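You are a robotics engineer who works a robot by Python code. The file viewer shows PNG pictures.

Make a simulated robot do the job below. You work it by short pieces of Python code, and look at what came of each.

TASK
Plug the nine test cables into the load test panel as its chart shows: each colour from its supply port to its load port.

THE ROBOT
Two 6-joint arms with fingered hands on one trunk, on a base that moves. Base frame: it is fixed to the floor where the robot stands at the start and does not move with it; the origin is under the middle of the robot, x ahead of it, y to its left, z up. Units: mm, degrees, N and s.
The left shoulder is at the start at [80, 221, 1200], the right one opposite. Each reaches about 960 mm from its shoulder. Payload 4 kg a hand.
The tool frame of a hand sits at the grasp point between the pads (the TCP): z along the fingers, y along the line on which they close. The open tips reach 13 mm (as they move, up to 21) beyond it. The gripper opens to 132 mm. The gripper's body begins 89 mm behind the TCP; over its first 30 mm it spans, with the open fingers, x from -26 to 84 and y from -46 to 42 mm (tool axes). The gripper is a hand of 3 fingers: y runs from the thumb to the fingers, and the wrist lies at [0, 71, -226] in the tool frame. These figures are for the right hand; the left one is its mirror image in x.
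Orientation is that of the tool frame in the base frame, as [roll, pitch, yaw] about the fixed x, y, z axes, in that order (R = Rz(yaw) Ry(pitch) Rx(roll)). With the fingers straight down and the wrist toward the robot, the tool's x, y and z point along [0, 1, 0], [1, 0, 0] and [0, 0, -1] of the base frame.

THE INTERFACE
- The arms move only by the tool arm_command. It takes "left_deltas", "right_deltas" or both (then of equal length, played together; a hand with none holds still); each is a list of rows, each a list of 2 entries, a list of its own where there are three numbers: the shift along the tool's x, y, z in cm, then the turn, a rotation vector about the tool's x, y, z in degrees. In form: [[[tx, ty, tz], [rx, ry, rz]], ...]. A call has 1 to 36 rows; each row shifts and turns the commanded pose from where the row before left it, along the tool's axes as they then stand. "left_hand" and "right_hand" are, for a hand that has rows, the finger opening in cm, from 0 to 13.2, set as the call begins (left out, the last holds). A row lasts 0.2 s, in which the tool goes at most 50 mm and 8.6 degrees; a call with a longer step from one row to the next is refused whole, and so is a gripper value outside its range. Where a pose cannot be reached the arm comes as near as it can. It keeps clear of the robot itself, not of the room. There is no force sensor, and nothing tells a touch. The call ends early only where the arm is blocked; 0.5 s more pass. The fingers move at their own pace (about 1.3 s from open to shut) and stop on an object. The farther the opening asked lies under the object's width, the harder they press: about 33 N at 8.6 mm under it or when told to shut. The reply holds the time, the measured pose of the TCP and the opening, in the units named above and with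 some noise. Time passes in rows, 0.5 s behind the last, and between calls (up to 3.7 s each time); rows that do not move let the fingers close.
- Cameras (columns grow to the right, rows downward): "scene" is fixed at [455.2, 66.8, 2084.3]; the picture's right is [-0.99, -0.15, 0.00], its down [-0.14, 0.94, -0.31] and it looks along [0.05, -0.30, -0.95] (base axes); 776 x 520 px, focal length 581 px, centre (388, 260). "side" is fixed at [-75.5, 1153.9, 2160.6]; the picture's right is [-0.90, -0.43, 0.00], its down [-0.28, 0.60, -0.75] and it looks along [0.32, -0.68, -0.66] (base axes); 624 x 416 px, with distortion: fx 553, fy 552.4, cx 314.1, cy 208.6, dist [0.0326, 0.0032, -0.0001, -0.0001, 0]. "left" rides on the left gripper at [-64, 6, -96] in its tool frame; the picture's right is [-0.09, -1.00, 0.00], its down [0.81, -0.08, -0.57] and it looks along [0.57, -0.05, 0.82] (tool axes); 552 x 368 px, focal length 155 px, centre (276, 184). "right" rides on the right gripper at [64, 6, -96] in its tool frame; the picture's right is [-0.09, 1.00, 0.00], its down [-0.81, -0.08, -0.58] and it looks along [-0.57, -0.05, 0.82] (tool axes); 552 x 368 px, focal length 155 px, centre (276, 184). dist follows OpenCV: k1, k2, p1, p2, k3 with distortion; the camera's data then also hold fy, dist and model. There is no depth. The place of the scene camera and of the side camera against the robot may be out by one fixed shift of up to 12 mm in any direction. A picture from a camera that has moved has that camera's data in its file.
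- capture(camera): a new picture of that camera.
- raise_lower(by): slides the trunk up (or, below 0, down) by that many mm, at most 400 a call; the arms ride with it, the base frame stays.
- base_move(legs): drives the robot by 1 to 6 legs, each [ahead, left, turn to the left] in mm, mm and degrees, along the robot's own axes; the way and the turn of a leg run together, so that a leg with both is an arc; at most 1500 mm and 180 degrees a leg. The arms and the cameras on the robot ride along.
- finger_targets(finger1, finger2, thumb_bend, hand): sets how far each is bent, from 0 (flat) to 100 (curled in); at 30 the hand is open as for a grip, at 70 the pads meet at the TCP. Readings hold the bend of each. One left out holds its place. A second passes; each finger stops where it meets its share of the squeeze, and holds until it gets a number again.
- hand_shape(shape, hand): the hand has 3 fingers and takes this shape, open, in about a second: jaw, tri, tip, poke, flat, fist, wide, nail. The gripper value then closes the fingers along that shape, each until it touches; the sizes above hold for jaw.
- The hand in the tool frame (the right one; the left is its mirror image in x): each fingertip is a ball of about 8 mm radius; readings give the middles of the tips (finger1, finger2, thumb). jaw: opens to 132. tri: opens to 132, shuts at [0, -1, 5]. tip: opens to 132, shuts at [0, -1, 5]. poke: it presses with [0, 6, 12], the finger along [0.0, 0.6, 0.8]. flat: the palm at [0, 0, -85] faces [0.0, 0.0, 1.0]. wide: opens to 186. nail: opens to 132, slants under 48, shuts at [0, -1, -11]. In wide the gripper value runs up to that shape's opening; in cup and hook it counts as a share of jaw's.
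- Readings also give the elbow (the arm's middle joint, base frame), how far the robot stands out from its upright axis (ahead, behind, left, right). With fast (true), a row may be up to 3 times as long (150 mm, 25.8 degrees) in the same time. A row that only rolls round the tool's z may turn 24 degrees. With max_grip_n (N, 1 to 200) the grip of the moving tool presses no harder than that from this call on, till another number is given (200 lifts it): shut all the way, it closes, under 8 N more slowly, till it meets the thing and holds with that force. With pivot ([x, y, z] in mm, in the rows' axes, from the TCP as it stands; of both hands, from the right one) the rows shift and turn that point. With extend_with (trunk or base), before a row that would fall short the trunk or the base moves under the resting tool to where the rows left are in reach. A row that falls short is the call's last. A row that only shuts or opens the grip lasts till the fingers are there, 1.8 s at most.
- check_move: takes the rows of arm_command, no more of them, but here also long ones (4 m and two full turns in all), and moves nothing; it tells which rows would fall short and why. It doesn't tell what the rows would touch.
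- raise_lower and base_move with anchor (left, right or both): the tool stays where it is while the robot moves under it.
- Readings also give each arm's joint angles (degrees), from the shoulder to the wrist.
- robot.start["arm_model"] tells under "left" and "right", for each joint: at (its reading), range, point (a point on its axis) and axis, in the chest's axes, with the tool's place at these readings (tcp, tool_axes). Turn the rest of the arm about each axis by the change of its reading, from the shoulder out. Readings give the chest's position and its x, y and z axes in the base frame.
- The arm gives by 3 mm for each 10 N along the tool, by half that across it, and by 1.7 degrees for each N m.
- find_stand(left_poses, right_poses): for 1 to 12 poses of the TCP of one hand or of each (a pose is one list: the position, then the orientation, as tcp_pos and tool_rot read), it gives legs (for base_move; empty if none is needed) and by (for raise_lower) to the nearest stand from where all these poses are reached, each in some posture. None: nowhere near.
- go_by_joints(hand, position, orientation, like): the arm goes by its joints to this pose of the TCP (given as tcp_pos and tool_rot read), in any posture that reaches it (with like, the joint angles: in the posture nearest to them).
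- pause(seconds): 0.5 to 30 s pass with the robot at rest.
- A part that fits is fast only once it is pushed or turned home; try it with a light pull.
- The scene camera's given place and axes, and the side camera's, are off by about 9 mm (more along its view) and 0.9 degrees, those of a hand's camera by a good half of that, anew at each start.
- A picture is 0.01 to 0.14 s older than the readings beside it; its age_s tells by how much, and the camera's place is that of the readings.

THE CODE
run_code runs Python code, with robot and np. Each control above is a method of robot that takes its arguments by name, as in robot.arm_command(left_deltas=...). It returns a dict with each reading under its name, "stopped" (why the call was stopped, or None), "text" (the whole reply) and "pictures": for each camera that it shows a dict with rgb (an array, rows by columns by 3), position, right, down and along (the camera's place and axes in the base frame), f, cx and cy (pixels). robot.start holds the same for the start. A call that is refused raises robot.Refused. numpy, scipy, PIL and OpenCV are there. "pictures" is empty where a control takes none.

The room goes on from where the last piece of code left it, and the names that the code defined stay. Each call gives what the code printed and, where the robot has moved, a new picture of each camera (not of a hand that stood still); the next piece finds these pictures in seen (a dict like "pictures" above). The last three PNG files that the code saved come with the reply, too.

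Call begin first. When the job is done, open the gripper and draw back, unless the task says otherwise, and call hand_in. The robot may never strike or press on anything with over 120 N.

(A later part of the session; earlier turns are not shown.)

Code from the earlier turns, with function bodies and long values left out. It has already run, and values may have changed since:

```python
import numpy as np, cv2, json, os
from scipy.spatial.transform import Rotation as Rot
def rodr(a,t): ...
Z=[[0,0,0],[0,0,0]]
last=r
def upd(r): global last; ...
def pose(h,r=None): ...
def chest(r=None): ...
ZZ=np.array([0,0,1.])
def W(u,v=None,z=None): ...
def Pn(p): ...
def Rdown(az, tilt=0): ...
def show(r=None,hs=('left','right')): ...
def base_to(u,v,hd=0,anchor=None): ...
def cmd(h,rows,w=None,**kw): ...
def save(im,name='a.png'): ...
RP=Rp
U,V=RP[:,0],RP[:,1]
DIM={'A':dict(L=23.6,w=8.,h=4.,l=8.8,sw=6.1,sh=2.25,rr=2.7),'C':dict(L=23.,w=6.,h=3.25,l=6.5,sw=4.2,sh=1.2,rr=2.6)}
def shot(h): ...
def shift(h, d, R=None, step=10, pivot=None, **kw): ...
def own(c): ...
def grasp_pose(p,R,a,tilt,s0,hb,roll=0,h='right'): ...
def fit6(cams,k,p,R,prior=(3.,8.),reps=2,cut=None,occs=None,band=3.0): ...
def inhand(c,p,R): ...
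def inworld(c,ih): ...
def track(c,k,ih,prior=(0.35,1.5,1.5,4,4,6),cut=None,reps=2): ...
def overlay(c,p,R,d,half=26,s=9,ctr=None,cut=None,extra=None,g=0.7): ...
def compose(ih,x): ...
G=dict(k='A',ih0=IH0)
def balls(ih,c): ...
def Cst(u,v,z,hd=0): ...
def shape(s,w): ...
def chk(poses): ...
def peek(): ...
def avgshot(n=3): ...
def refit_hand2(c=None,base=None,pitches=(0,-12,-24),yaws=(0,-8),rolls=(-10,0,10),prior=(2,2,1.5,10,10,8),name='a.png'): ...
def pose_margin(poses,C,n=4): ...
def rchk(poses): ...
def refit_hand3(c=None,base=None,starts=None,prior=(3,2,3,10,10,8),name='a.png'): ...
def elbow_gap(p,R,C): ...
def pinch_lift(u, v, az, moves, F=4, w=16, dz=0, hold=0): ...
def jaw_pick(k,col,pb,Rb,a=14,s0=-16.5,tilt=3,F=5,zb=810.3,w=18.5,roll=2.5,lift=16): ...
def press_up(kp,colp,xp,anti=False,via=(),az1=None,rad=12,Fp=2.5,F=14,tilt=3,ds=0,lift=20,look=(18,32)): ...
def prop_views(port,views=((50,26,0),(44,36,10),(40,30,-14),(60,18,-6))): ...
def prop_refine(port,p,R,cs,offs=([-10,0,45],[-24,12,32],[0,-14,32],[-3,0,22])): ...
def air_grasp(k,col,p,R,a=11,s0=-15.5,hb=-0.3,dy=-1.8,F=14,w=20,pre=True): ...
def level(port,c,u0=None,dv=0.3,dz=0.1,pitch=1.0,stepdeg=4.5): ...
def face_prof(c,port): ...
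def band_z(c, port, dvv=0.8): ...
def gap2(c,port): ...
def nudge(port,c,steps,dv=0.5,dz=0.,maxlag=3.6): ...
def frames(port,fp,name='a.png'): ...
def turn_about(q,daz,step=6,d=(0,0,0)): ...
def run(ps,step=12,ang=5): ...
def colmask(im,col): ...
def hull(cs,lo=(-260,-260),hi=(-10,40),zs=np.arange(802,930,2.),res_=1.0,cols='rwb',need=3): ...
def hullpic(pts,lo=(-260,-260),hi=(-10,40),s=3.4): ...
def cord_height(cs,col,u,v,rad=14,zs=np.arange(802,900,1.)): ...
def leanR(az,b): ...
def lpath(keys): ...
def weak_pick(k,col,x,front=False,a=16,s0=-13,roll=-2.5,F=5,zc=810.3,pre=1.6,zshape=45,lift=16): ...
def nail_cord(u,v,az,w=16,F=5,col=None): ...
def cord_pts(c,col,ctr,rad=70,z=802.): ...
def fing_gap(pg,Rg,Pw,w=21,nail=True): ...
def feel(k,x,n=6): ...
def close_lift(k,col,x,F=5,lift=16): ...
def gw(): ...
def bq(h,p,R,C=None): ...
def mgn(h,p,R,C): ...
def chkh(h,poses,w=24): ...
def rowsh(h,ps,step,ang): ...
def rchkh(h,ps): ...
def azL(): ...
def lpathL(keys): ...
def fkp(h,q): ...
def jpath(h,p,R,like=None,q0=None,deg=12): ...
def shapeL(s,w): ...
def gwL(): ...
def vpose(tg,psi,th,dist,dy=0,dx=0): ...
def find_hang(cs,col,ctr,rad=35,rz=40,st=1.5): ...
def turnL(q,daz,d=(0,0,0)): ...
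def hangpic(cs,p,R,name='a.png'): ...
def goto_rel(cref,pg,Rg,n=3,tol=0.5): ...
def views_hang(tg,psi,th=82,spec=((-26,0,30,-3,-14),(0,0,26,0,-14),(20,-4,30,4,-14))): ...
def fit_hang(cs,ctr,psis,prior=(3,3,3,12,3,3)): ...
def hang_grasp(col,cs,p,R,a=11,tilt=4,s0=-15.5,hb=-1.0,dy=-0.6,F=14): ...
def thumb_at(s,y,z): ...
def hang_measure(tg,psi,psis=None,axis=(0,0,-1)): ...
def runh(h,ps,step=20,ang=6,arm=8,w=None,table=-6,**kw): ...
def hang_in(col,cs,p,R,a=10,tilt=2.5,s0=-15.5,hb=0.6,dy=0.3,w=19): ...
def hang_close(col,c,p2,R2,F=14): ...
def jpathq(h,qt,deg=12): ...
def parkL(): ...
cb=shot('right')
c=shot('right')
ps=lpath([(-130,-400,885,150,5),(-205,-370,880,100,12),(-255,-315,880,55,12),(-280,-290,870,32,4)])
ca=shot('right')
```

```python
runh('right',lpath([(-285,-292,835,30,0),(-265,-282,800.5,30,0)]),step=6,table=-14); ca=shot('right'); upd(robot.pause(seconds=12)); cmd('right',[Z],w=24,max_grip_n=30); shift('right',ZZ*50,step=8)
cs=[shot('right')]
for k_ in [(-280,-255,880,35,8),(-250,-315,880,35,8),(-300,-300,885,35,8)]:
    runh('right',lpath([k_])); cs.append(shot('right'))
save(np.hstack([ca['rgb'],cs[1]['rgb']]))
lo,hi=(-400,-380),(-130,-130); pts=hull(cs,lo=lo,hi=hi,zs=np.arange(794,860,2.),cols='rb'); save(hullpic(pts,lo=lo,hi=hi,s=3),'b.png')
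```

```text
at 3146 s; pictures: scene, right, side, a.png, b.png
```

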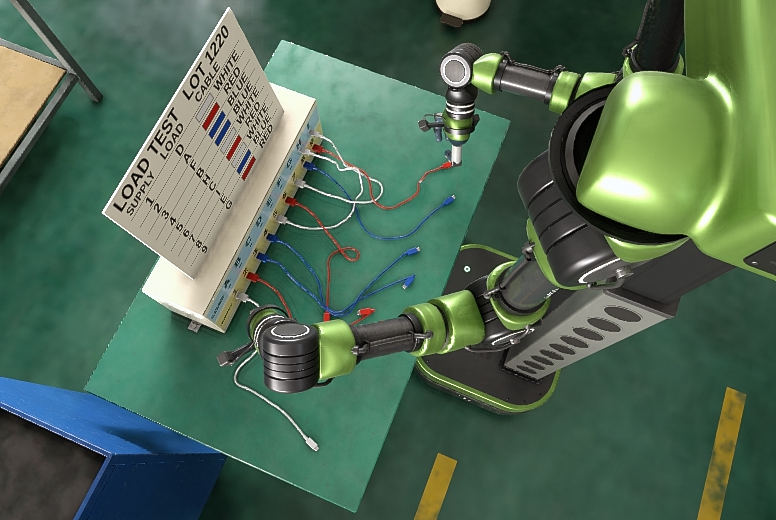

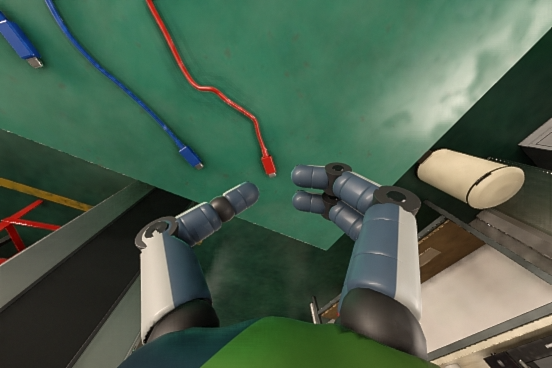

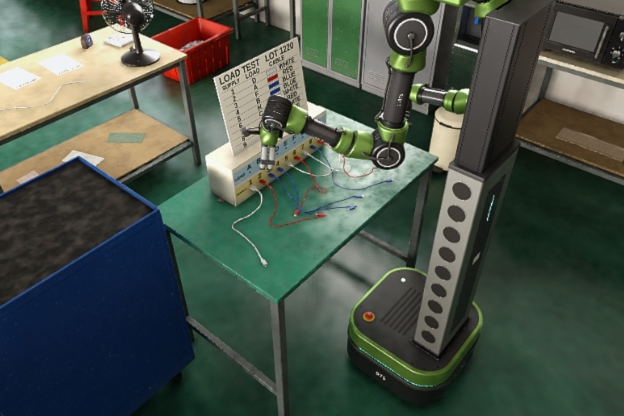

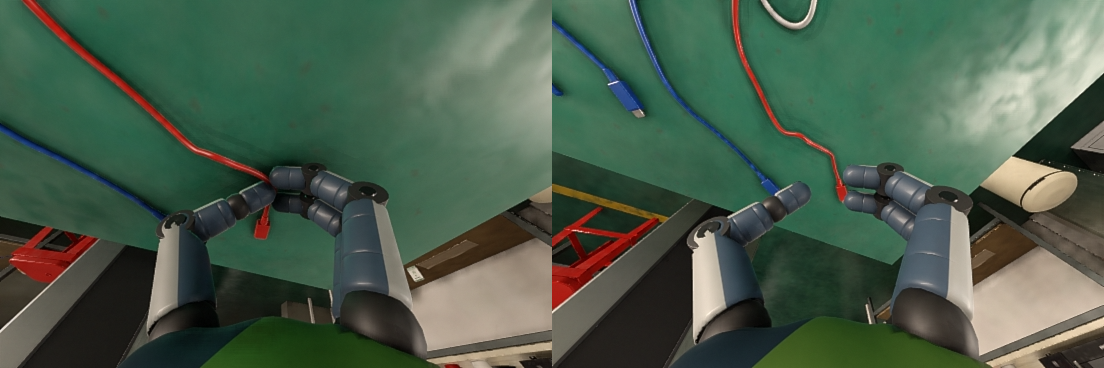

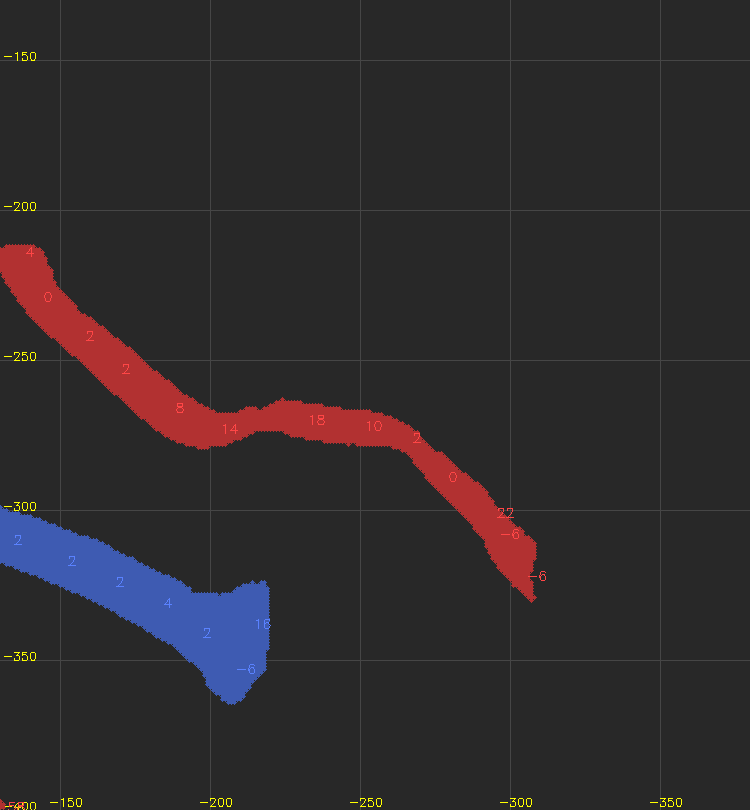

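```python
runh('right',lpath([(-270,-370,950,35,25)]),step=30); shape('jaw',30); base_to(-620,-175); show()
for az in (250,265): print(az,mgn('left',W(-270,-238,820),Rdown(az),chest()))
ps,qt=jpath('left',W(-270,-120,1000),Rdown(265)); print(qt,chkh('left',ps),[Pn(p).round().tolist() for p,R in ps[::3]],rchkh('left',ps)[:200])
```

```text
t 3152.4 stopped None base [128.8, -423.5, -15.0] chest [132.0, -417.1, 1584.8]
  left panel [-197.81  259.   1105.3 ] rot [177.6, 11.5, -146.6] w 31.2 q [40.1, -3.0, 0.0, 120.2, 35.8, -97.9, 105.7]
  right panel [-275.56 -421.89  950.9 ] rot [164.9, -20.3, 23.2] w 29.3 q [22.8, -24.3, 0.0, 111.4, 29.2, -99.8, 26.4]
250 (46, array([ -51.91,   -1.58,    0.  ,   69.36,  -34.03,  -37.58, -126.16]))
265 (53, array([ -54.28,    0.36,    0.  ,   67.19,  -41.57,  -47.37, -107.13]))
[ -38.89  -19.31    0.    116.74  -23.48  -64.74 -142.11] {'joint': 18, 'table': 186, 'panel': 75, 'arm': 187} [[-176.0, 256.0, 1103.0], [-108.0, 217.0, 1113.0], [-59.0, 124.0, 1126.0], [-62.0, 1.0, 1121.0], [-120.0, -104.0, 1088.0], [-204.0, -148.0, 1040.0], [-262.0, -132.0, 1004.0]] every row is in reach
left fingertips at the last pose, as now bent (base frame): [[460.0, -438.0, 1010.0], [451.0, -460.0, 1011.0], [502.0, -465.0, 1012.0]]
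at 3152 s; pictures: scene, right, left, side
```

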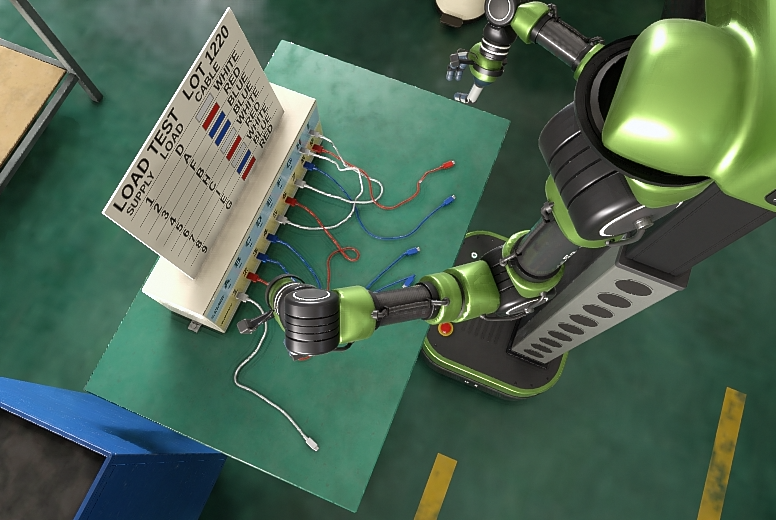

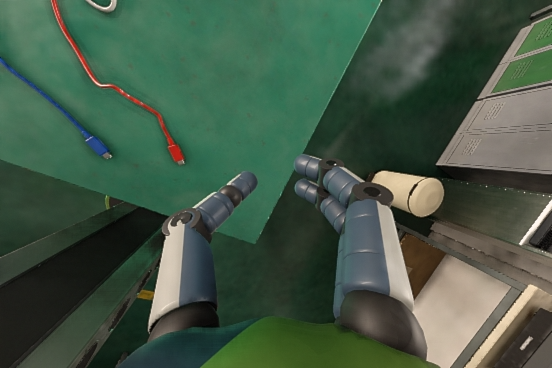

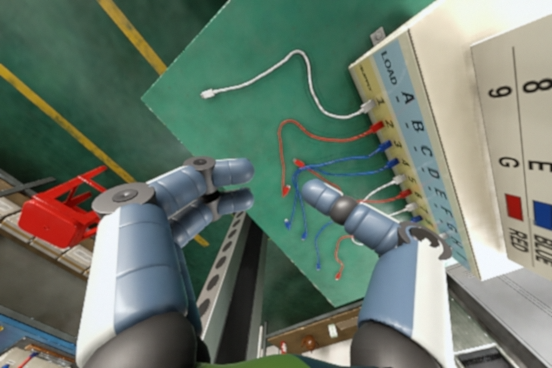

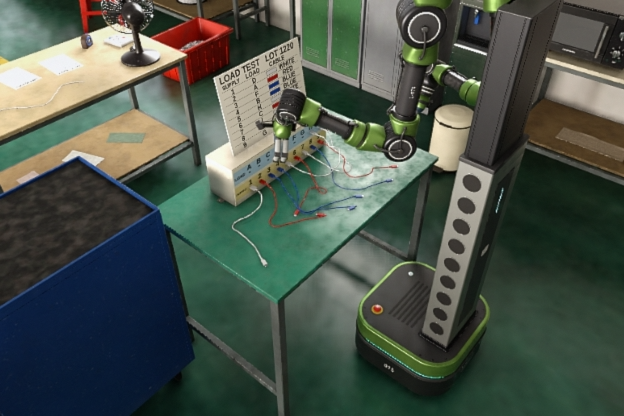

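```python
runh('left',ps,step=35,ang=7.5); shapeL('jaw',24); print(azL())
def viewsL(u,v,az,z=865,off=((-22,-10),(22,-10),(0,0))):
    cs=[]; x=np.array([np.cos(np.radians(az)),np.sin(np.radians(az))]); y=np.array([x[1],-x[0]])
    for i,(a,b) in enumerate(off):
        q=np.array([u,v])+a*y-b*x*-1+x*18; runh('left',[(W(*q,z+(10 if i<2 else 0)),Rdown(az))],step=25); cs.append(shot('left'))
    return cs
runh('left',[(W(-270,-235,930),Rdown(265))],step=30); csL=viewsL(-270,-238,265)
for v_ in (-225,-238,-250): print(cord_height(csL,'r',-270,v_,rad=9,zs=np.arange(795,840,1.)))
print('ref',cord_height(csL,'r',-245,-163,rad=10,zs=np.arange(790,840,1.)))
save(np.hstack([q['rgb'][40:280,130:420] for q in csL]))
```

```text
-94.89073634504052
(array([-268.4, -224.8,  819. ]), 78, 1.03)
(array([-270.5, -237.5,  812. ]), 80, 0.96)
(array([-271.2, -245.4,  805. ]), 83, 0.89)
ref (array([-246.7, -161.6,  802. ]), 51, 1.05)
at 3174 s; pictures: scene, left, side, a.png
```

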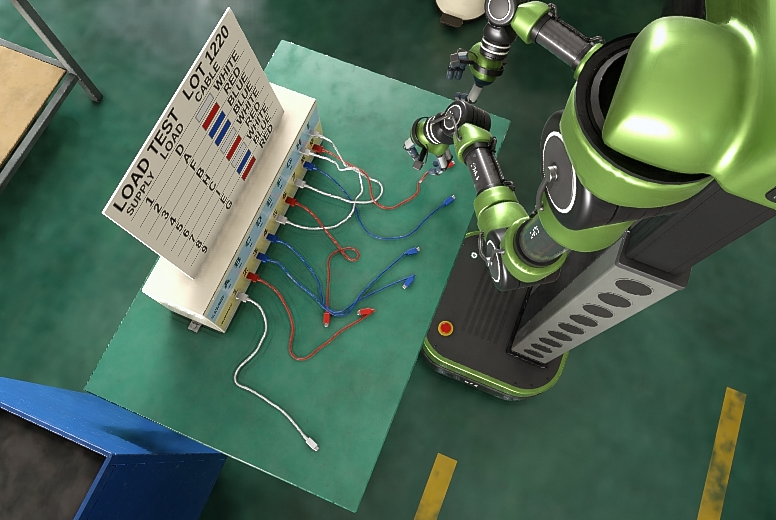

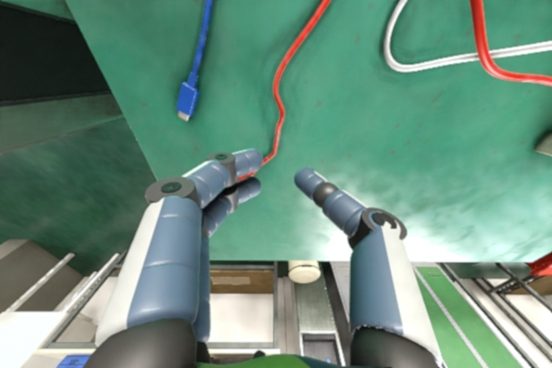

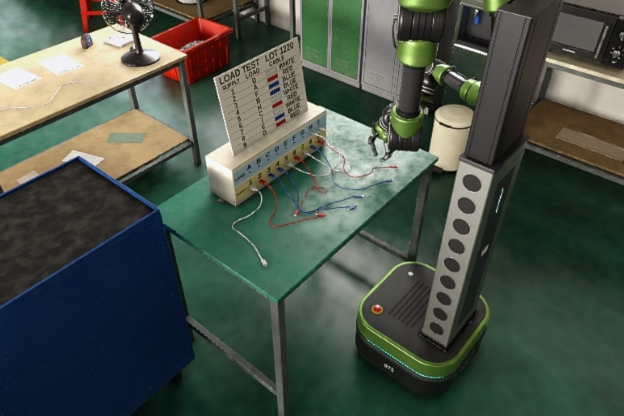

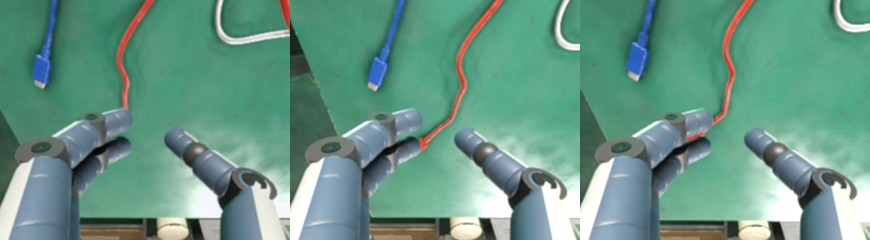

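```python
for v_ in (-205,-213,-220,-230): print(cord_height(csL,'r',-270,v_,rad=7,zs=np.arange(795,840,1.)))
R=Rdown(272); runh('left',[(W(-269,-222,850),R),(W(-269,-222,821),R)],step=10,table=-2); ca=shot('left'); cmd('left',[Z],w=0,max_grip_n=5); cb=shot('left'); print(gwL(),np.array(last['left_fingertips']).ravel())
shift('left',ZZ*35+U*5,step=8); c=shot('left'); print(gwL())
save(np.hstack([cv2.resize(q['rgb'][100:250,200:350],None,fx=2.6,fy=2.6,interpolation=cv2.INTER_CUBIC) for q in (ca,cb,c)]))
```

```text
(array([-272.1, -205.1,  815. ]), 101, 1.04)
(array([-269.4, -212.8,  819. ]), 113, 1.04)
(array([-267.9, -219.7,  820. ]), 91, 1.04)
(array([-269.4, -229.8,  818. ]), 74, 1.01)
0.1 [-11.9   3.4   5.5  12.4   5.4   6.6   0.   -8.4   4.3]
0.1
at 3179 s; pictures: scene, left, side, a.png
```

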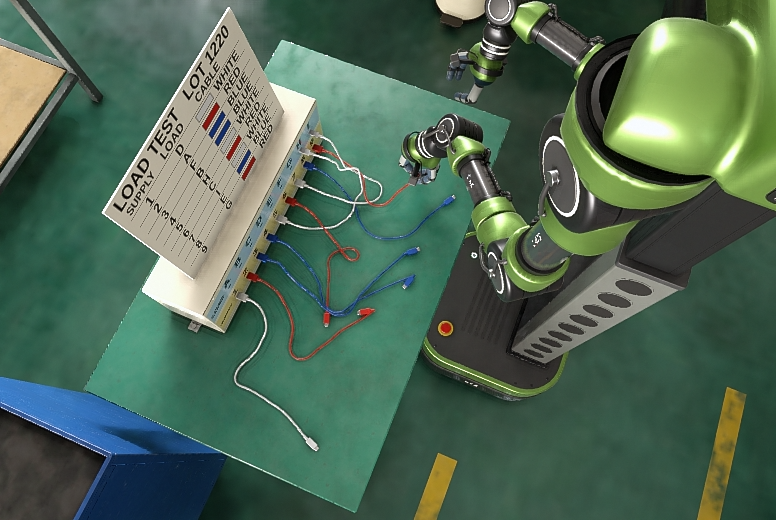

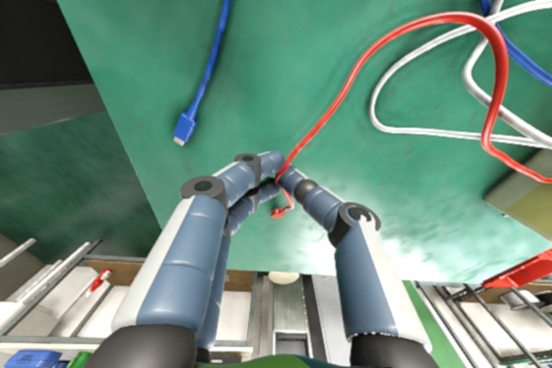

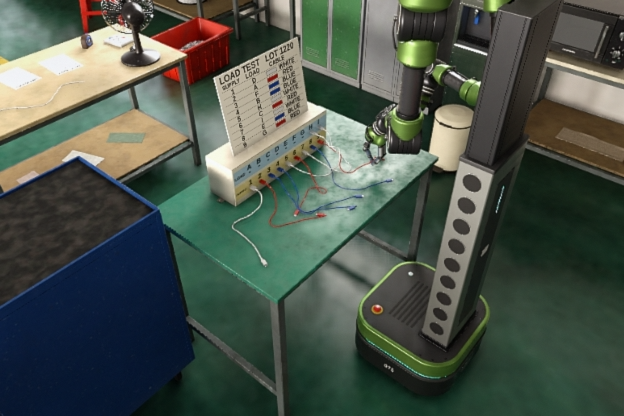

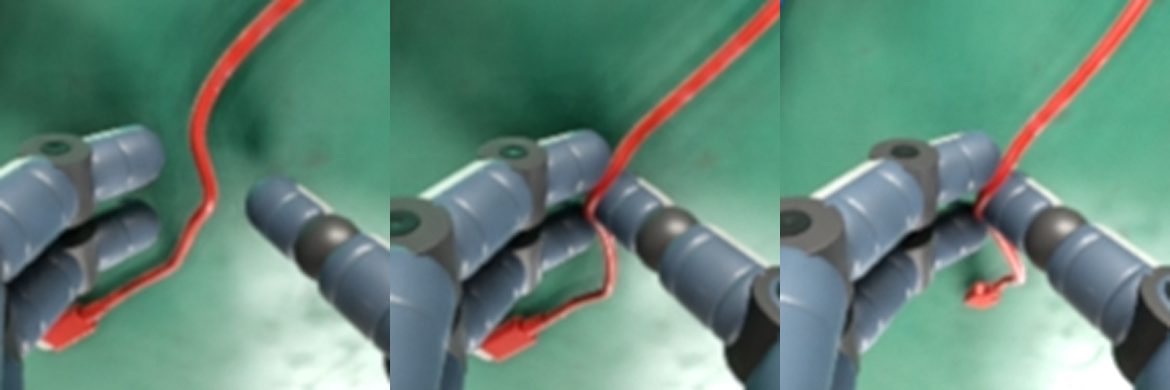

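```python
runh('left',[(W(-255,-205,900),Rdown(272)),(W(-240,-190,965),Rdown(272))],step=12); base_to(-715,-240,anchor='left'); upd(robot.raise_lower(by=-40,anchor='both'))
tg=pose('left')[0]+RP@[-20,-55,-85]
def jgo(h,p,R,**kw):
    ps,qt=jpath(h,p,R); return runh(h,ps,step=30,ang=7,**kw)
jgo('right',*vpose(tg,222,65,75)); cs=[shot('right')]
for psi,dy,dx in ((205,10,-15),(238,-10,-15)):
    runh('right',[vpose(tg,psi,70,70,dy,dx)]); cs.append(shot('right'))
ct,s_=find_hang(cs,'r',tg,rad=42,rz=45); print(Pn(tg),Pn(ct),s_)
save(np.hstack([cv2.resize(q['rgb'][0:260,150:410],None,fx=1.6,fy=1.6,interpolation=cv2.INTER_CUBIC) for q in cs]))
```

```text
[-258.98 -245.14  881.1 ] [-216.98 -237.64  893.1 ] 0.8693460871825462
at 3192 s; pictures: scene, right, left, side, a.png
```

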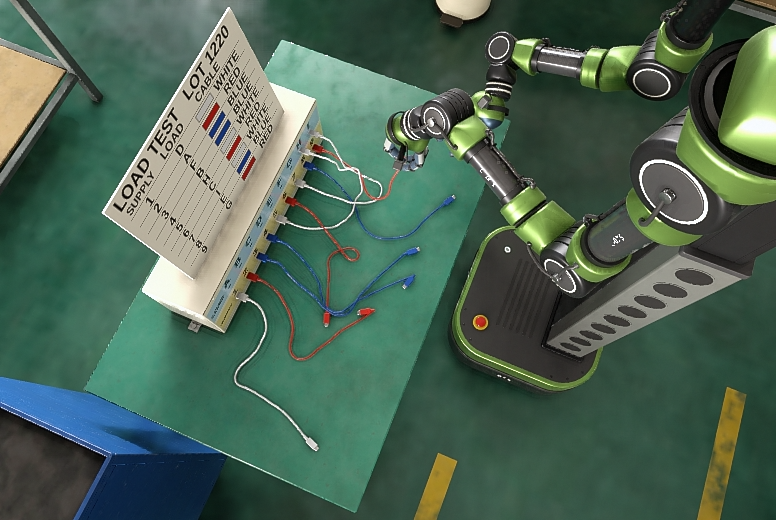

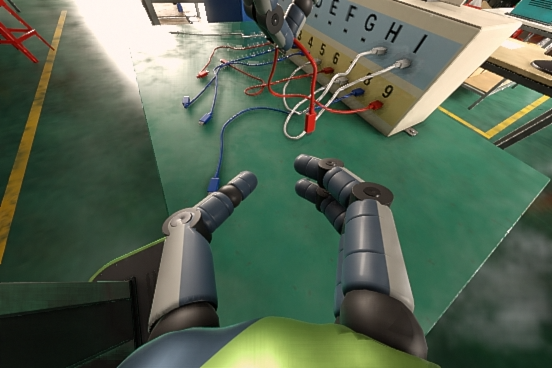

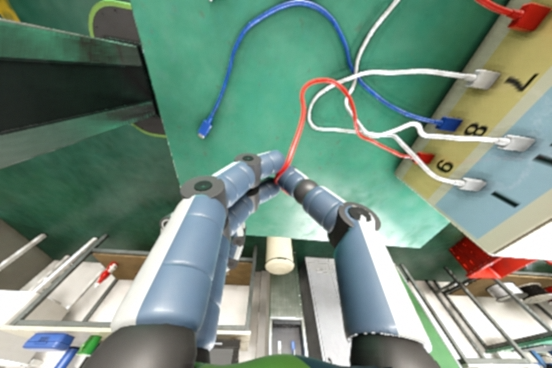

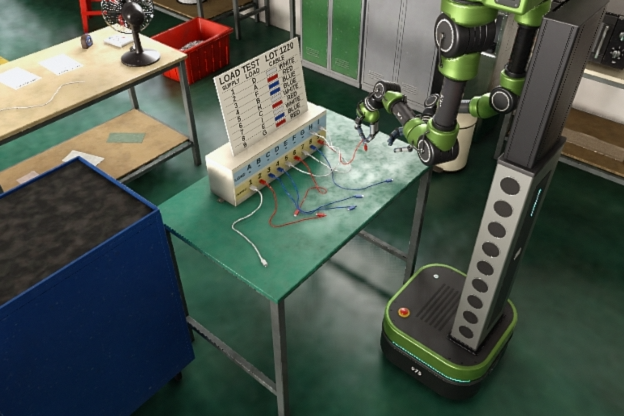

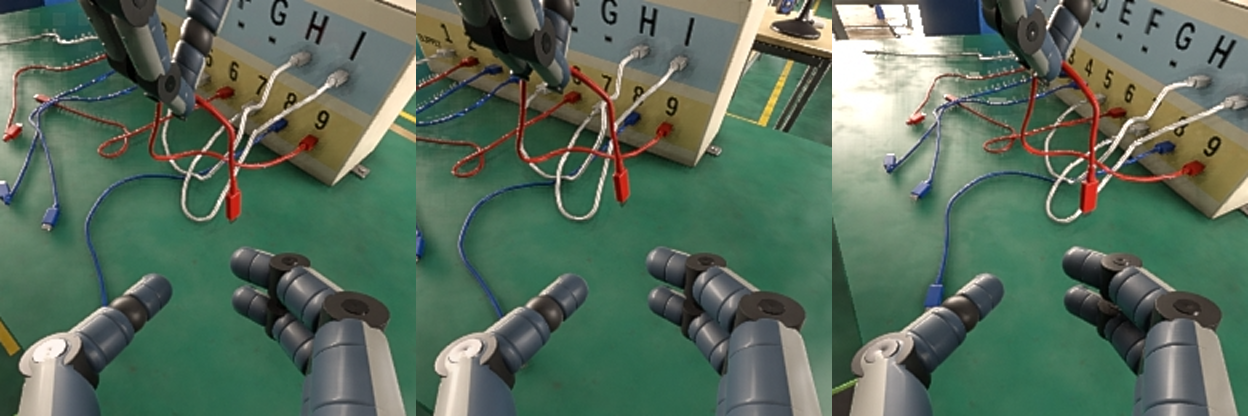

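```python
def nrm(R): n=R[:,2]@RP; return np.degrees(np.arctan2(n[1],n[0]))%360
ct,s_=find_hang(cs,'r',ct,rad=15,rz=15); print(Pn(ct)); ph,Rh=fit_hang(cs,ct,(180,225,270,315),prior=(5,5,5,20,10,10)); hangpic(cs,ph,Rh,'b.png')
for psi in (220,235,250,265,280,295): print(psi,mgn('right',*vpose(ct,psi,86,0),chest())[0],end=' | ')
```

```text
[-212.48 -234.64  878.1 ]
0.880 [-215.1 -238.   877.1] axis [ 0.09 -0.18 -0.98] normal 271
1.057 [-207.6 -233.1  874.6] axis [ 0.25 -0.06 -0.97] normal 138
1.119 [-207.  -232.2  873.3] axis [ 0.28  0.06 -0.96] normal 314
220 43 | 235 24 | 250 -99 | 265 -99 | 280 -99 | 295 -99 |
at 3192 s; pictures: b.png
```

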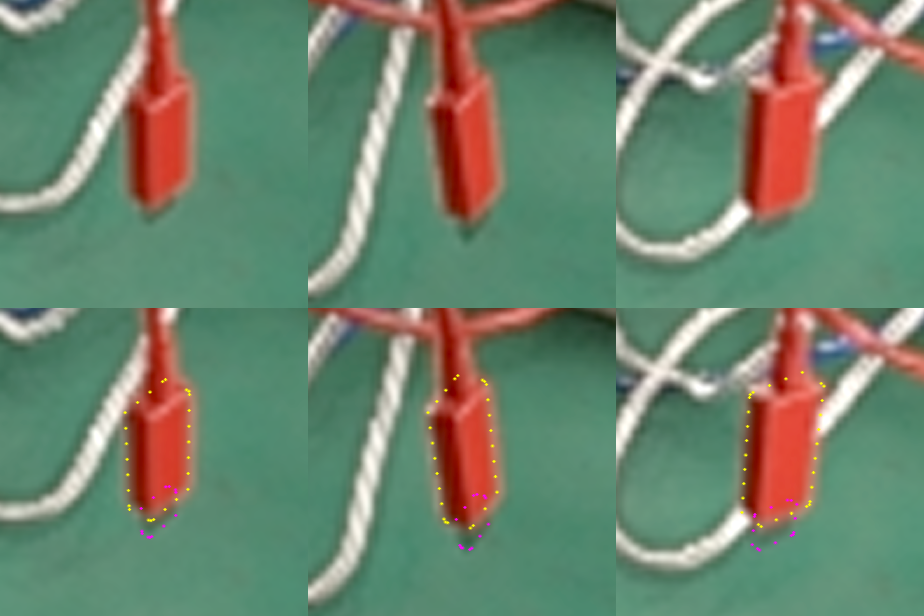

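```python
def stand_scan(ph,Rh,pl,Rl,us=(-640,-680,-720),vs=range(-440,200,40),zs=(1480,1530,1586),hds=(0,),top=5):
    out=[]; Ts=[rodr([0,0,1],np.radians(d)) for d in (-24,0,22)]; tg=ph-Rh@[12,0,0]; pg,Rg=grasp_pose(ph,Rh,10,2.5,-15.5,0.5)
    P_=[(pg,Rg)]+[(tg+T@(pg-Rg[:,2]*30-Rg[:,0]*14-tg),T@Rg) for T in Ts]
    for u in us:
      for v in vs:
        if u>-700 and not -200<=v<=190: continue
        for z in zs:
          for hd in hds:
            C=Cst(u,v,z,hd); m,q=mgn('left',pl,Rl,C)
            if q is None: continue
            m=min(m,q[3]-20,q[1]+30)
            for p,R in P_:
                if m<5: break
                mm,q=mgn('right',p,R,C); m=-99 if q is None else min(m,mm,q[3]-20,q[1]+36,q[0]+45,-q[5]-15)
            out.append((round(m),u,v,z,hd))
    return sorted(out,reverse=True)[:top]
print(stand_scan(ph,Rh,*pose('left')))
T=rodr([0,0,1],np.radians(-28)); pl,Rl=turnL(ph,-28,d=(-25,0,0))[-1]; print(stand_scan(ph-U*25,T@Rh,pl,Rl))
```

```text
[(4, -720, -360, 1530, 0), (3, -720, -240, 1480, 0), (3, -720, -280, 1480, 0), (3, -720, -360, 1480, 0), (2, -640, -200, 1530, 0)]
[(13, -720, -360, 1480, 0), (10, -720, -400, 1480, 0), (8, -720, -320, 1480, 0), (4, -640, -120, 1530, 0), (4, -680, -120, 1530, 0)]
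at 3192 s; pictures: none, as the robot has not moved
```

```python
runh('right',[vpose(tg+RP@[0,0,0],225,70,80,0,-10)])
ps=turnL(ph,-30,d=(-20,15,5)); print(chkh('left',ps)); runh('left',ps,ang=4); upd(robot.pause(seconds=2))
tg=ph-Rh@[12,0,0]+RP@[-20,15,5]; cs=[]
for psi,th in ((215,72),(243,68)):
    runh('right',[vpose(tg,psi,th,45,0,-14)]); cs.append(avgshot(2))
ct,s_=find_hang(cs,'r',tg,rad=15,rz=10); print(Pn(tg),Pn(ct)); ph,Rh=fit_hang(cs,tg,(225,250,275),prior=(5,5,5,20,10,10)); hangpic(cs,ph,Rh,'b.png'); print(stand_scan(ph,Rh,*pose('left')))
```

```text
{'joint': -18, 'table': 151, 'panel': 182, 'arm': 100}
Traceback (most recent call last):
  File "code395", line 2, in <module>
    ps=turnL(ph,-30,d=(-20,15,5)); print(chkh('left',ps)); runh('left',ps,ang=4); upd(robot.pause(seconds=2))
                                                           ~~~~^^^^^^^^^^^^^^^^^
  File "code372", line 2, in runh
    o=chkh(h,ps); assert o['joint']>=1 and o['panel']>=2 and o['arm']>=arm and o['table']>=table,o
                         ^^^^^^^^^^^^^^^^^^^^^^^^^^^^^^^^^^^^^^^^^^^^^^^^^^^^^^^^^^^^^^^^^^^^^^^
AssertionError: {'joint': -18, 'table': 151, 'panel': 182, 'arm': 100}
at 3194 s; pictures: scene, right, side
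```

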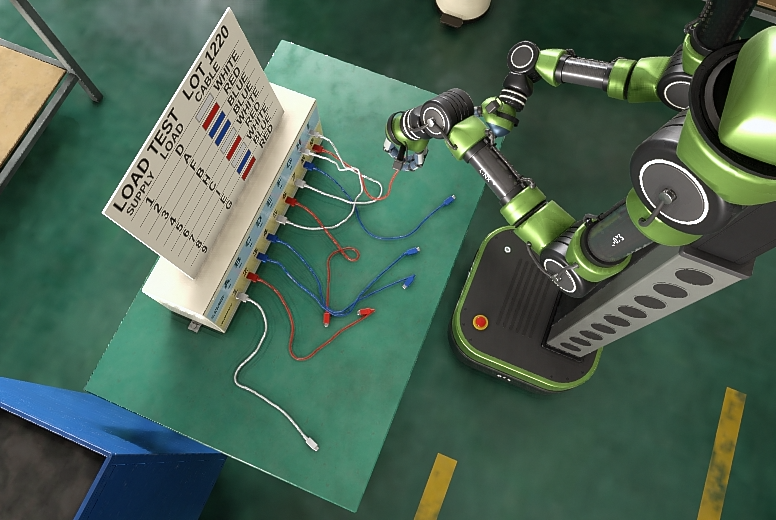

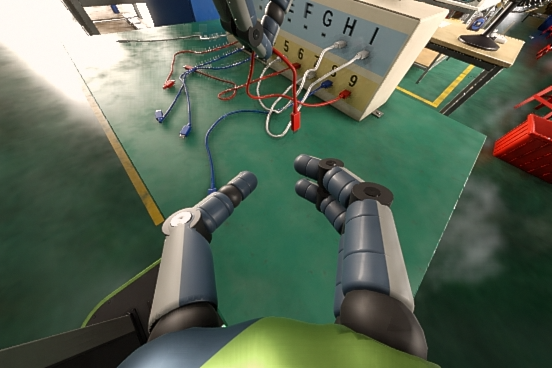

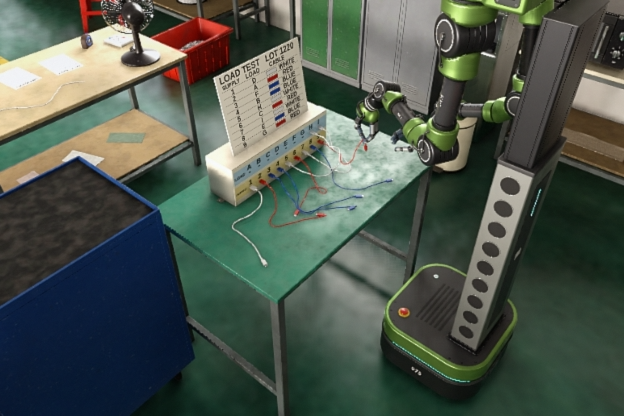

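```python
def stand_scan(ph,Rh,pl,Rl,us=(-600,-640,-680,-720),vs=range(-440,200,40),zs=(1480,1530,1586),hds=(0,),top=6,dviews=(-24,0)):
    out=[]; Ts=[rodr([0,0,1],np.radians(d)) for d in dviews]; tg=ph-Rh@[12,0,0]; pg,Rg=grasp_pose(ph,Rh,10,2.5,-15.5,0.5); q6=last['left_joint angles'][6]
    P_=[(pg,Rg)]+[(tg+T@(pg-Rg[:,2]*30-Rg[:,0]*14-tg),T@Rg) for T in Ts]
    for u in us:
      for v in vs:
        if u>-700 and not -200<=v<=190: continue
        for z in zs:
          for hd in hds:
            C=Cst(u,v,z,hd); m,q=mgn('left',pl,Rl,C)
            if q is None or abs(q[6]-q6)>150: continue
            m=min(m+3,q[3]-20,q[1]+30)
            for p,R in P_:
                if m<3: break
                mm,q=mgn('right',p,R,C); m=-99 if q is None else min(m,mm,q[3]-20,q[1]+36,q[0]+45,-q[5]-15)
            out.append((round(m),u,v,z,hd))
    return sorted(out,reverse=True)[:top]
show()
for d,da in (((0,0,0),0),((-30,40,0),0),((-30,40,0),-12),((-30,80,0),0),((-30,80,0),10)):
    pl,Rl=turnL(ph,da+1e-3,d=d)[-1]; print(d,da,stand_scan(ph+RP@np.array(d,float),rodr([0,0,1],np.radians(da))@Rh,pl,Rl,top=4))
```

```text
t 3193.6 stopped None base [21.6, -453.7, -14.8] chest [22.1, -455.5, 1552.8]
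  left panel [-239.63 -190.01  964.5 ] rot [-179.7, 0.2, -102.7] w 0.1 q [-28.7, -2.4, 0.0, 100.8, -21.9, -64.1, -145.6]
  right panel [-314.66 -301.38  914.3 ] rot [156.4, -64.4, 56.1] w 29.3 q [8.6, -16.7, 0.0, 83.8, 64.5, -87.3, -16.2]
(0, 0, 0) 0 [(3, -720, -240, 1480, 0), (3, -720, -280, 1480, 0), (2, -640, -200, 1530, 0), (1, -720, -200, 1480, 0)]
(-30, 40, 0) 0 [(8, -600, -200, 1586, 0), (7, -720, -320, 1480, 0), (6, -680, -200, 1530, 0), (6, -720, -280, 1480, 0)]
(-30, 40, 0) -12 [(14, -640, -200, 1586, 0), (11, -640, -160, 1586, 0), (11, -720, -200, 1530, 0), (10, -600, -160, 1586, 0)]
(-30, 80, 0) 0 [(9, -680, -200, 1530, 0), (8, -600, -160, 1586, 0), (7, -720, -280, 1480, 0), (6, -600, -200, 1586, 0)]
(-30, 80, 0) 10 [(4, -640, -200, 1530, 0), (2, -600, -200, 1530, 0), (1, -640, -160, 1530, 0), (0, -720, -160, 1480, 0)]
at 3194 s; pictures: none, as the robot has not moved
```

```python
runh('right',[(pose('right')[0]+RP@[-30,-70,10],pose('right')[1])]); upd(robot.raise_lower(by=25,anchor='both')); base_to(-650,-180,anchor='left')
ps=turnL(ph,-12,d=(-30,40,0)); print(chkh('left',ps)); runh('left',ps,step=8,ang=4); upd(robot.pause(seconds=2)); show()
tg=ph-Rh@[12,0,0]+RP@[-30,40,0]
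def hang_measure(tg,psi,psis=None,dps=(-40,-20,2),th=80):
    raw=views_hang(tg,psi,th=th,spec=((dps[0],0,34,-3,-14),(dps[1],0,30,0,-14),(dps[2],0,30,3,-14)))
    ph,Rh=fit_hang(raw,tg,psis or (psi-20,psi+5,psi+30),prior=(4,4,4,15,8,8)); hangpic(raw,ph,Rh,'b.png'); return raw,ph,Rh
raw,ph,Rh=hang_measure(tg,258); print(mgn('right',*grasp_pose(ph,Rh,10,2.5,-15.5,0.5),chest()))
```

```text
{'joint': 22, 'table': 151, 'panel': 188, 'arm': 101}
t 3202.7 stopped None base [97.0, -420.0, -15.2] chest [96.9, -420.6, 1576.0]
  left panel [-259.31 -146.9   964.4 ] rot [-179.6, 0.4, -114.7] w 0.1 q [-35.8, -13.3, 0.0, 107.7, -19.8, -58.6, -149.1]
  right panel [-280.55 -318.12  924.6 ] rot [156.4, -64.4, 56.1] w 29.3 q [28.0, -16.5, 0.0, 81.2, 55.8, -101.5, -27.2]
1.071 [-243.3 -198.3  877.4] axis [ 0.01 -0.22 -0.98] normal 255
1.077 [-243.  -197.9  877.1] axis [ 0.01 -0.21 -0.98] normal 261
1.078 [-243.2 -198.4  877.5] axis [ 0.01 -0.23 -0.97] normal 254
(16, array([  2.8 ,   7.57,   0.  ,  45.19,  55.79, -99.44, -46.07]))
at 3208 s; pictures: scene, right, left, side, b.png
```

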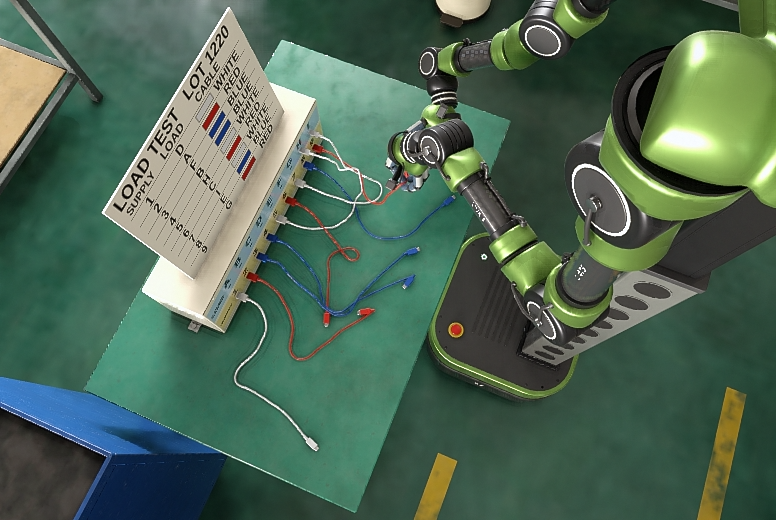

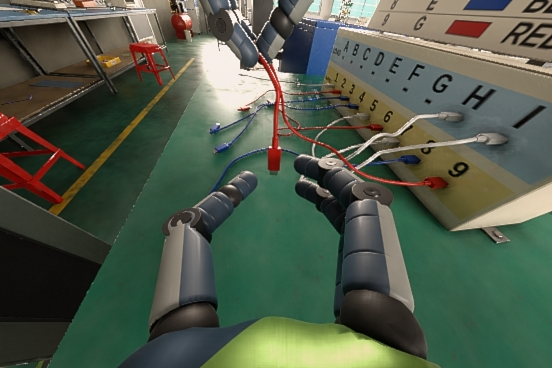

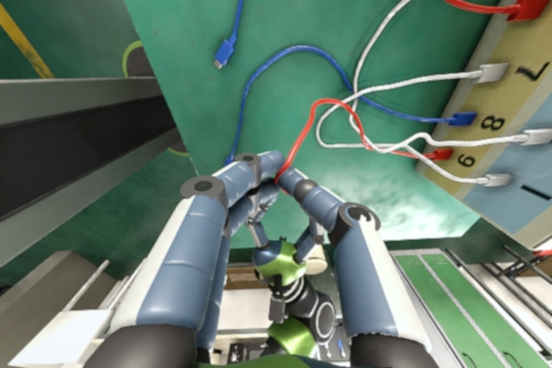

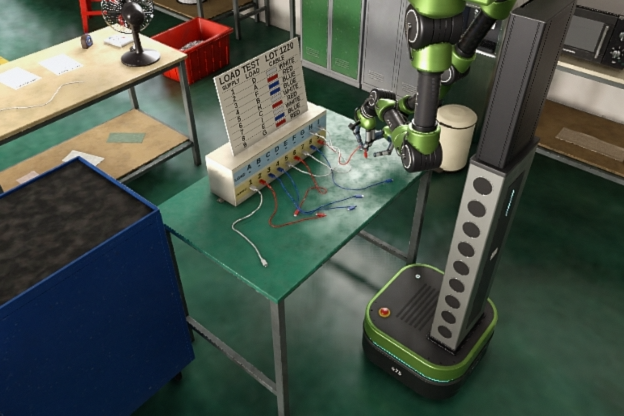

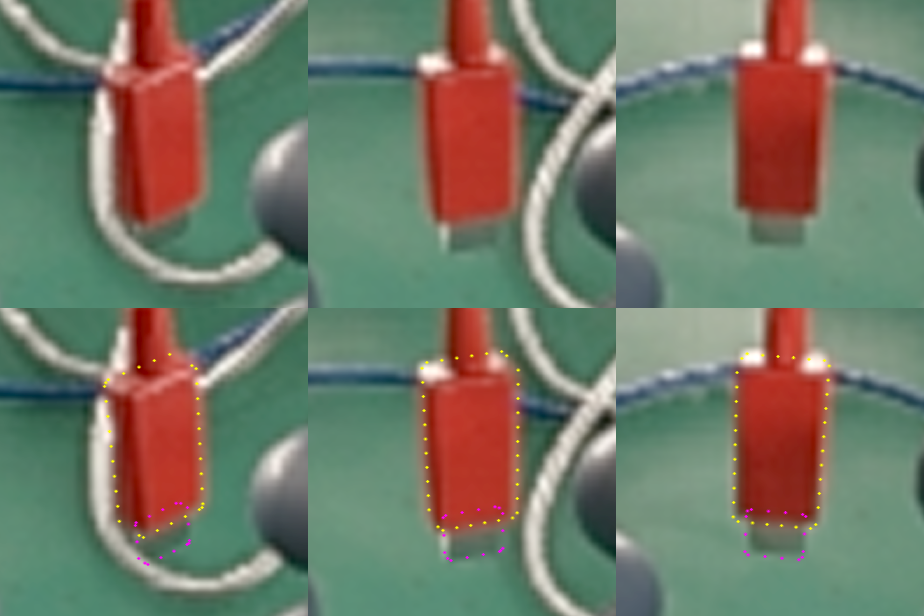

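```python
c,p2,R2=hang_in('r',raw,ph,Rh,hb=0.7)
```

```text
refit [-0.17  0.03  0.11  2.61 -0.25  0.27] 0.98
err [ 0.3   0.26  1.08 -0.42 -0.11 -0.02] moved [-0.12 -0.13 -0.56 -0.78 -0.55  0.27] 0.67 balls [-36.93  15.46  -0.45 -14.    18.86   0.73 -18.97 -17.95   1.3 ]
at 3213 s; pictures: scene, right, side, a.png
```

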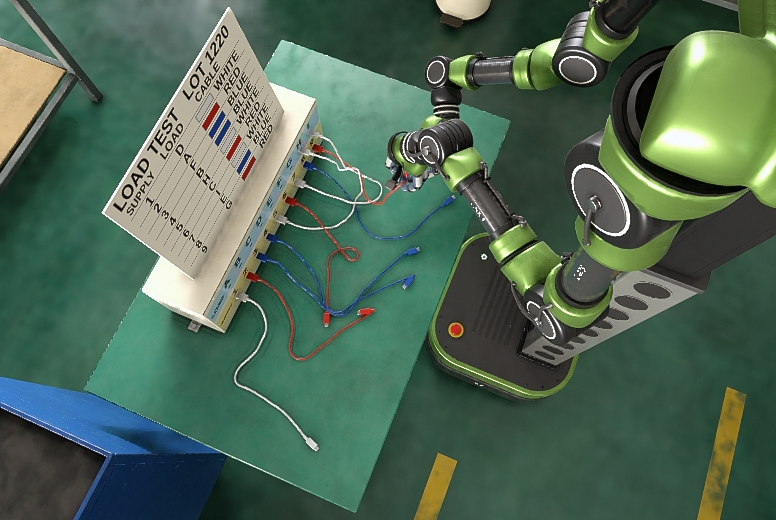

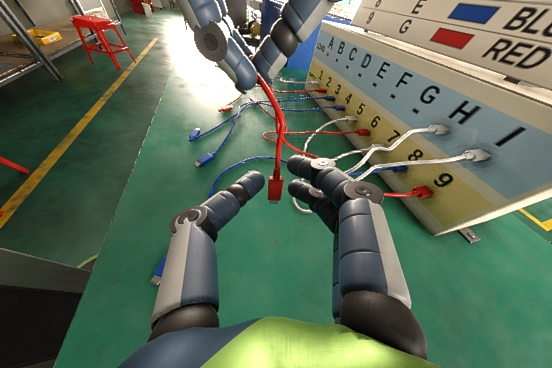

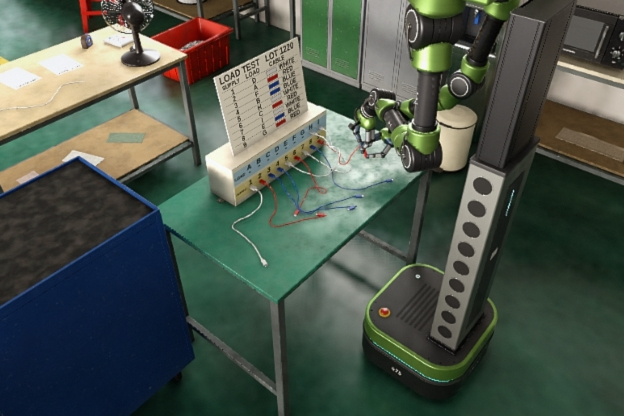

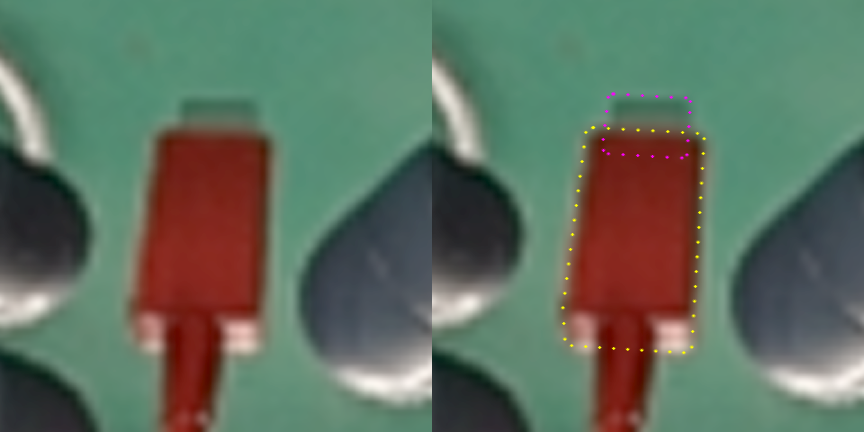

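```python
shift('right',R2@[0.8,-0.8,0]); c=avgshot(3); p2,R2,x,e=fit6([c],'C',p2,R2,prior=(0.7,1.5,0.7,3,2,2),occs=[own(c)],reps=1); print(x,balls(inhand(c,p2,R2),c).ravel())
def hang_close(col,c,p2,R2,F=14):
    ih0=inhand(c,p2,R2); cmd('right',[Z,Z],w=0,max_grip_n=4); w1=gw(); c1=shot('right')
    if w1>5.2: cmd('right',[Z,Z],max_grip_n=9); cmd('right',[Z,Z],max_grip_n=F)
    c2=shot('right'); G.clear(); G.update(k='C',col=col,ih0=ih0,front=False)
    ih,xx,e=min([track(c2,'C',compose(ih0,np.array([0,d_,0,0,0,yw])),prior=(0.7,2,1.0,5,4,8)) for d_,yw in((0,0),(1,8))],key=lambda t:t[2]); G['ih']=G['fit']=ih; G['pics']=[c,c1,c2]; G['c']=c2
    print('w',w1,gw(),'fit',np.r_[ih0[1].T@(ih[0]-ih0[0]),np.degrees(Rot.from_matrix(ih0[1].T@ih[1]).as_rotvec())],round(e,2),'balls',balls(ih,c2).ravel(),'tips',np.array(last['right_fingertips']).ravel())
    save(np.hstack([overlay(q,*inworld(q,ih),d,half=20,s=9) for q,d in ((c,None),(c2,None),(c2,DIM['C']))]))
hang_close('r',c,p2,R2)
```

```text
[ 0.22 -0.47  0.18 -2.35  1.18 -0.48] [-35.44  14.34  -0.35 -11.89  17.85   1.91 -17.24 -18.99   0.43]
w 5.2 5.2 fit [-0.03  0.04 -0.43 -1.36  1.3   3.77] 0.93 balls [-33.61   9.04  -0.74 -10.25  11.34   1.72 -19.63 -13.1    0.57] tips [ 11.8  10.4   5.5 -11.8  10.1   5.3   0.3 -13.1   3.8]
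at 3215 s; pictures: scene, right, side, a.png
```

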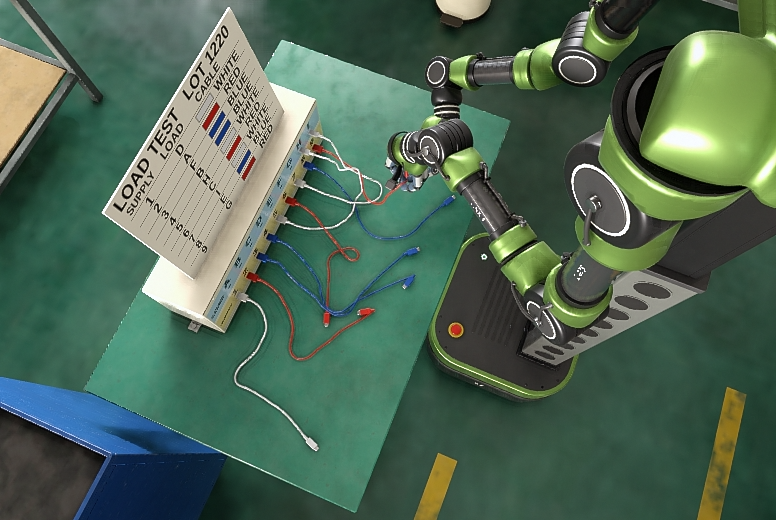

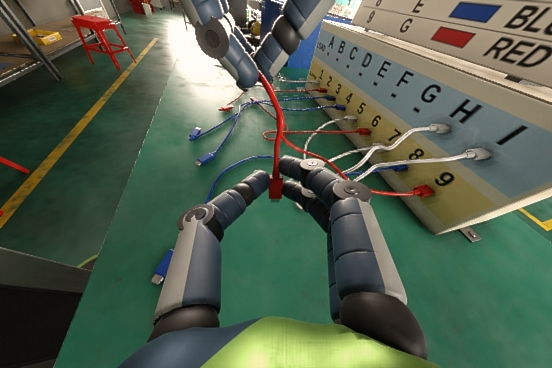

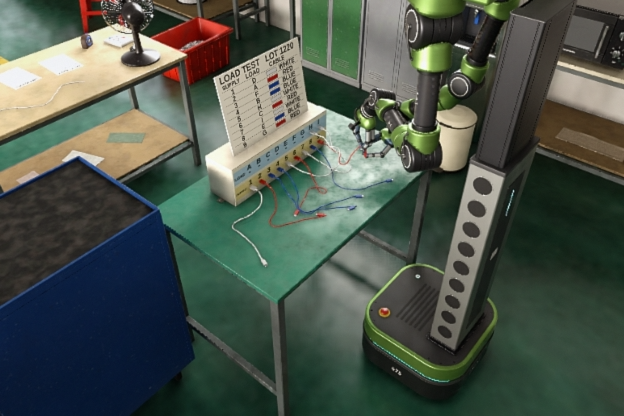

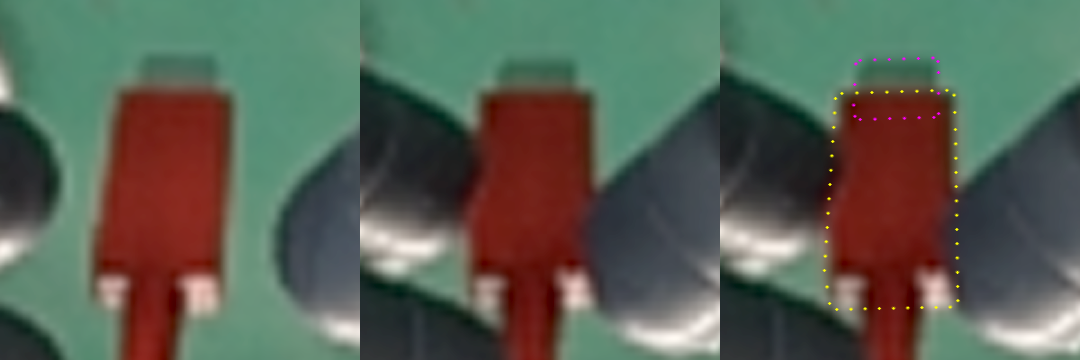

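```python
def firm():
    cmd('right',[Z,Z],max_grip_n=9); w1=gw(); cmd('right',[Z,Z],max_grip_n=14); upd(robot.pause(seconds=1.5)); c2=shot('right'); ih,x,e=track(c2,'C',G['ih'],prior=(0.5,2,1.0,5,4,8)); print(w1,gw(),x,round(e,2),balls(ih,c2).ravel()); G['ih']=G['fit']=ih
    save(np.hstack([overlay(q,*inworld(q,ih),d,half=20,s=9) for q,d in ((G['pics'][2],None),(c2,None),(c2,DIM['C']))]))
firm()
```

```text
3.0 3.8 [ 0.13  0.49 -0.25 -0.18  0.77  0.47] 1.0 [-33.66   8.75  -0.78 -10.31  10.85   2.   -19.72 -12.4    0.85]
at 3218 s; pictures: scene, side, a.png
```

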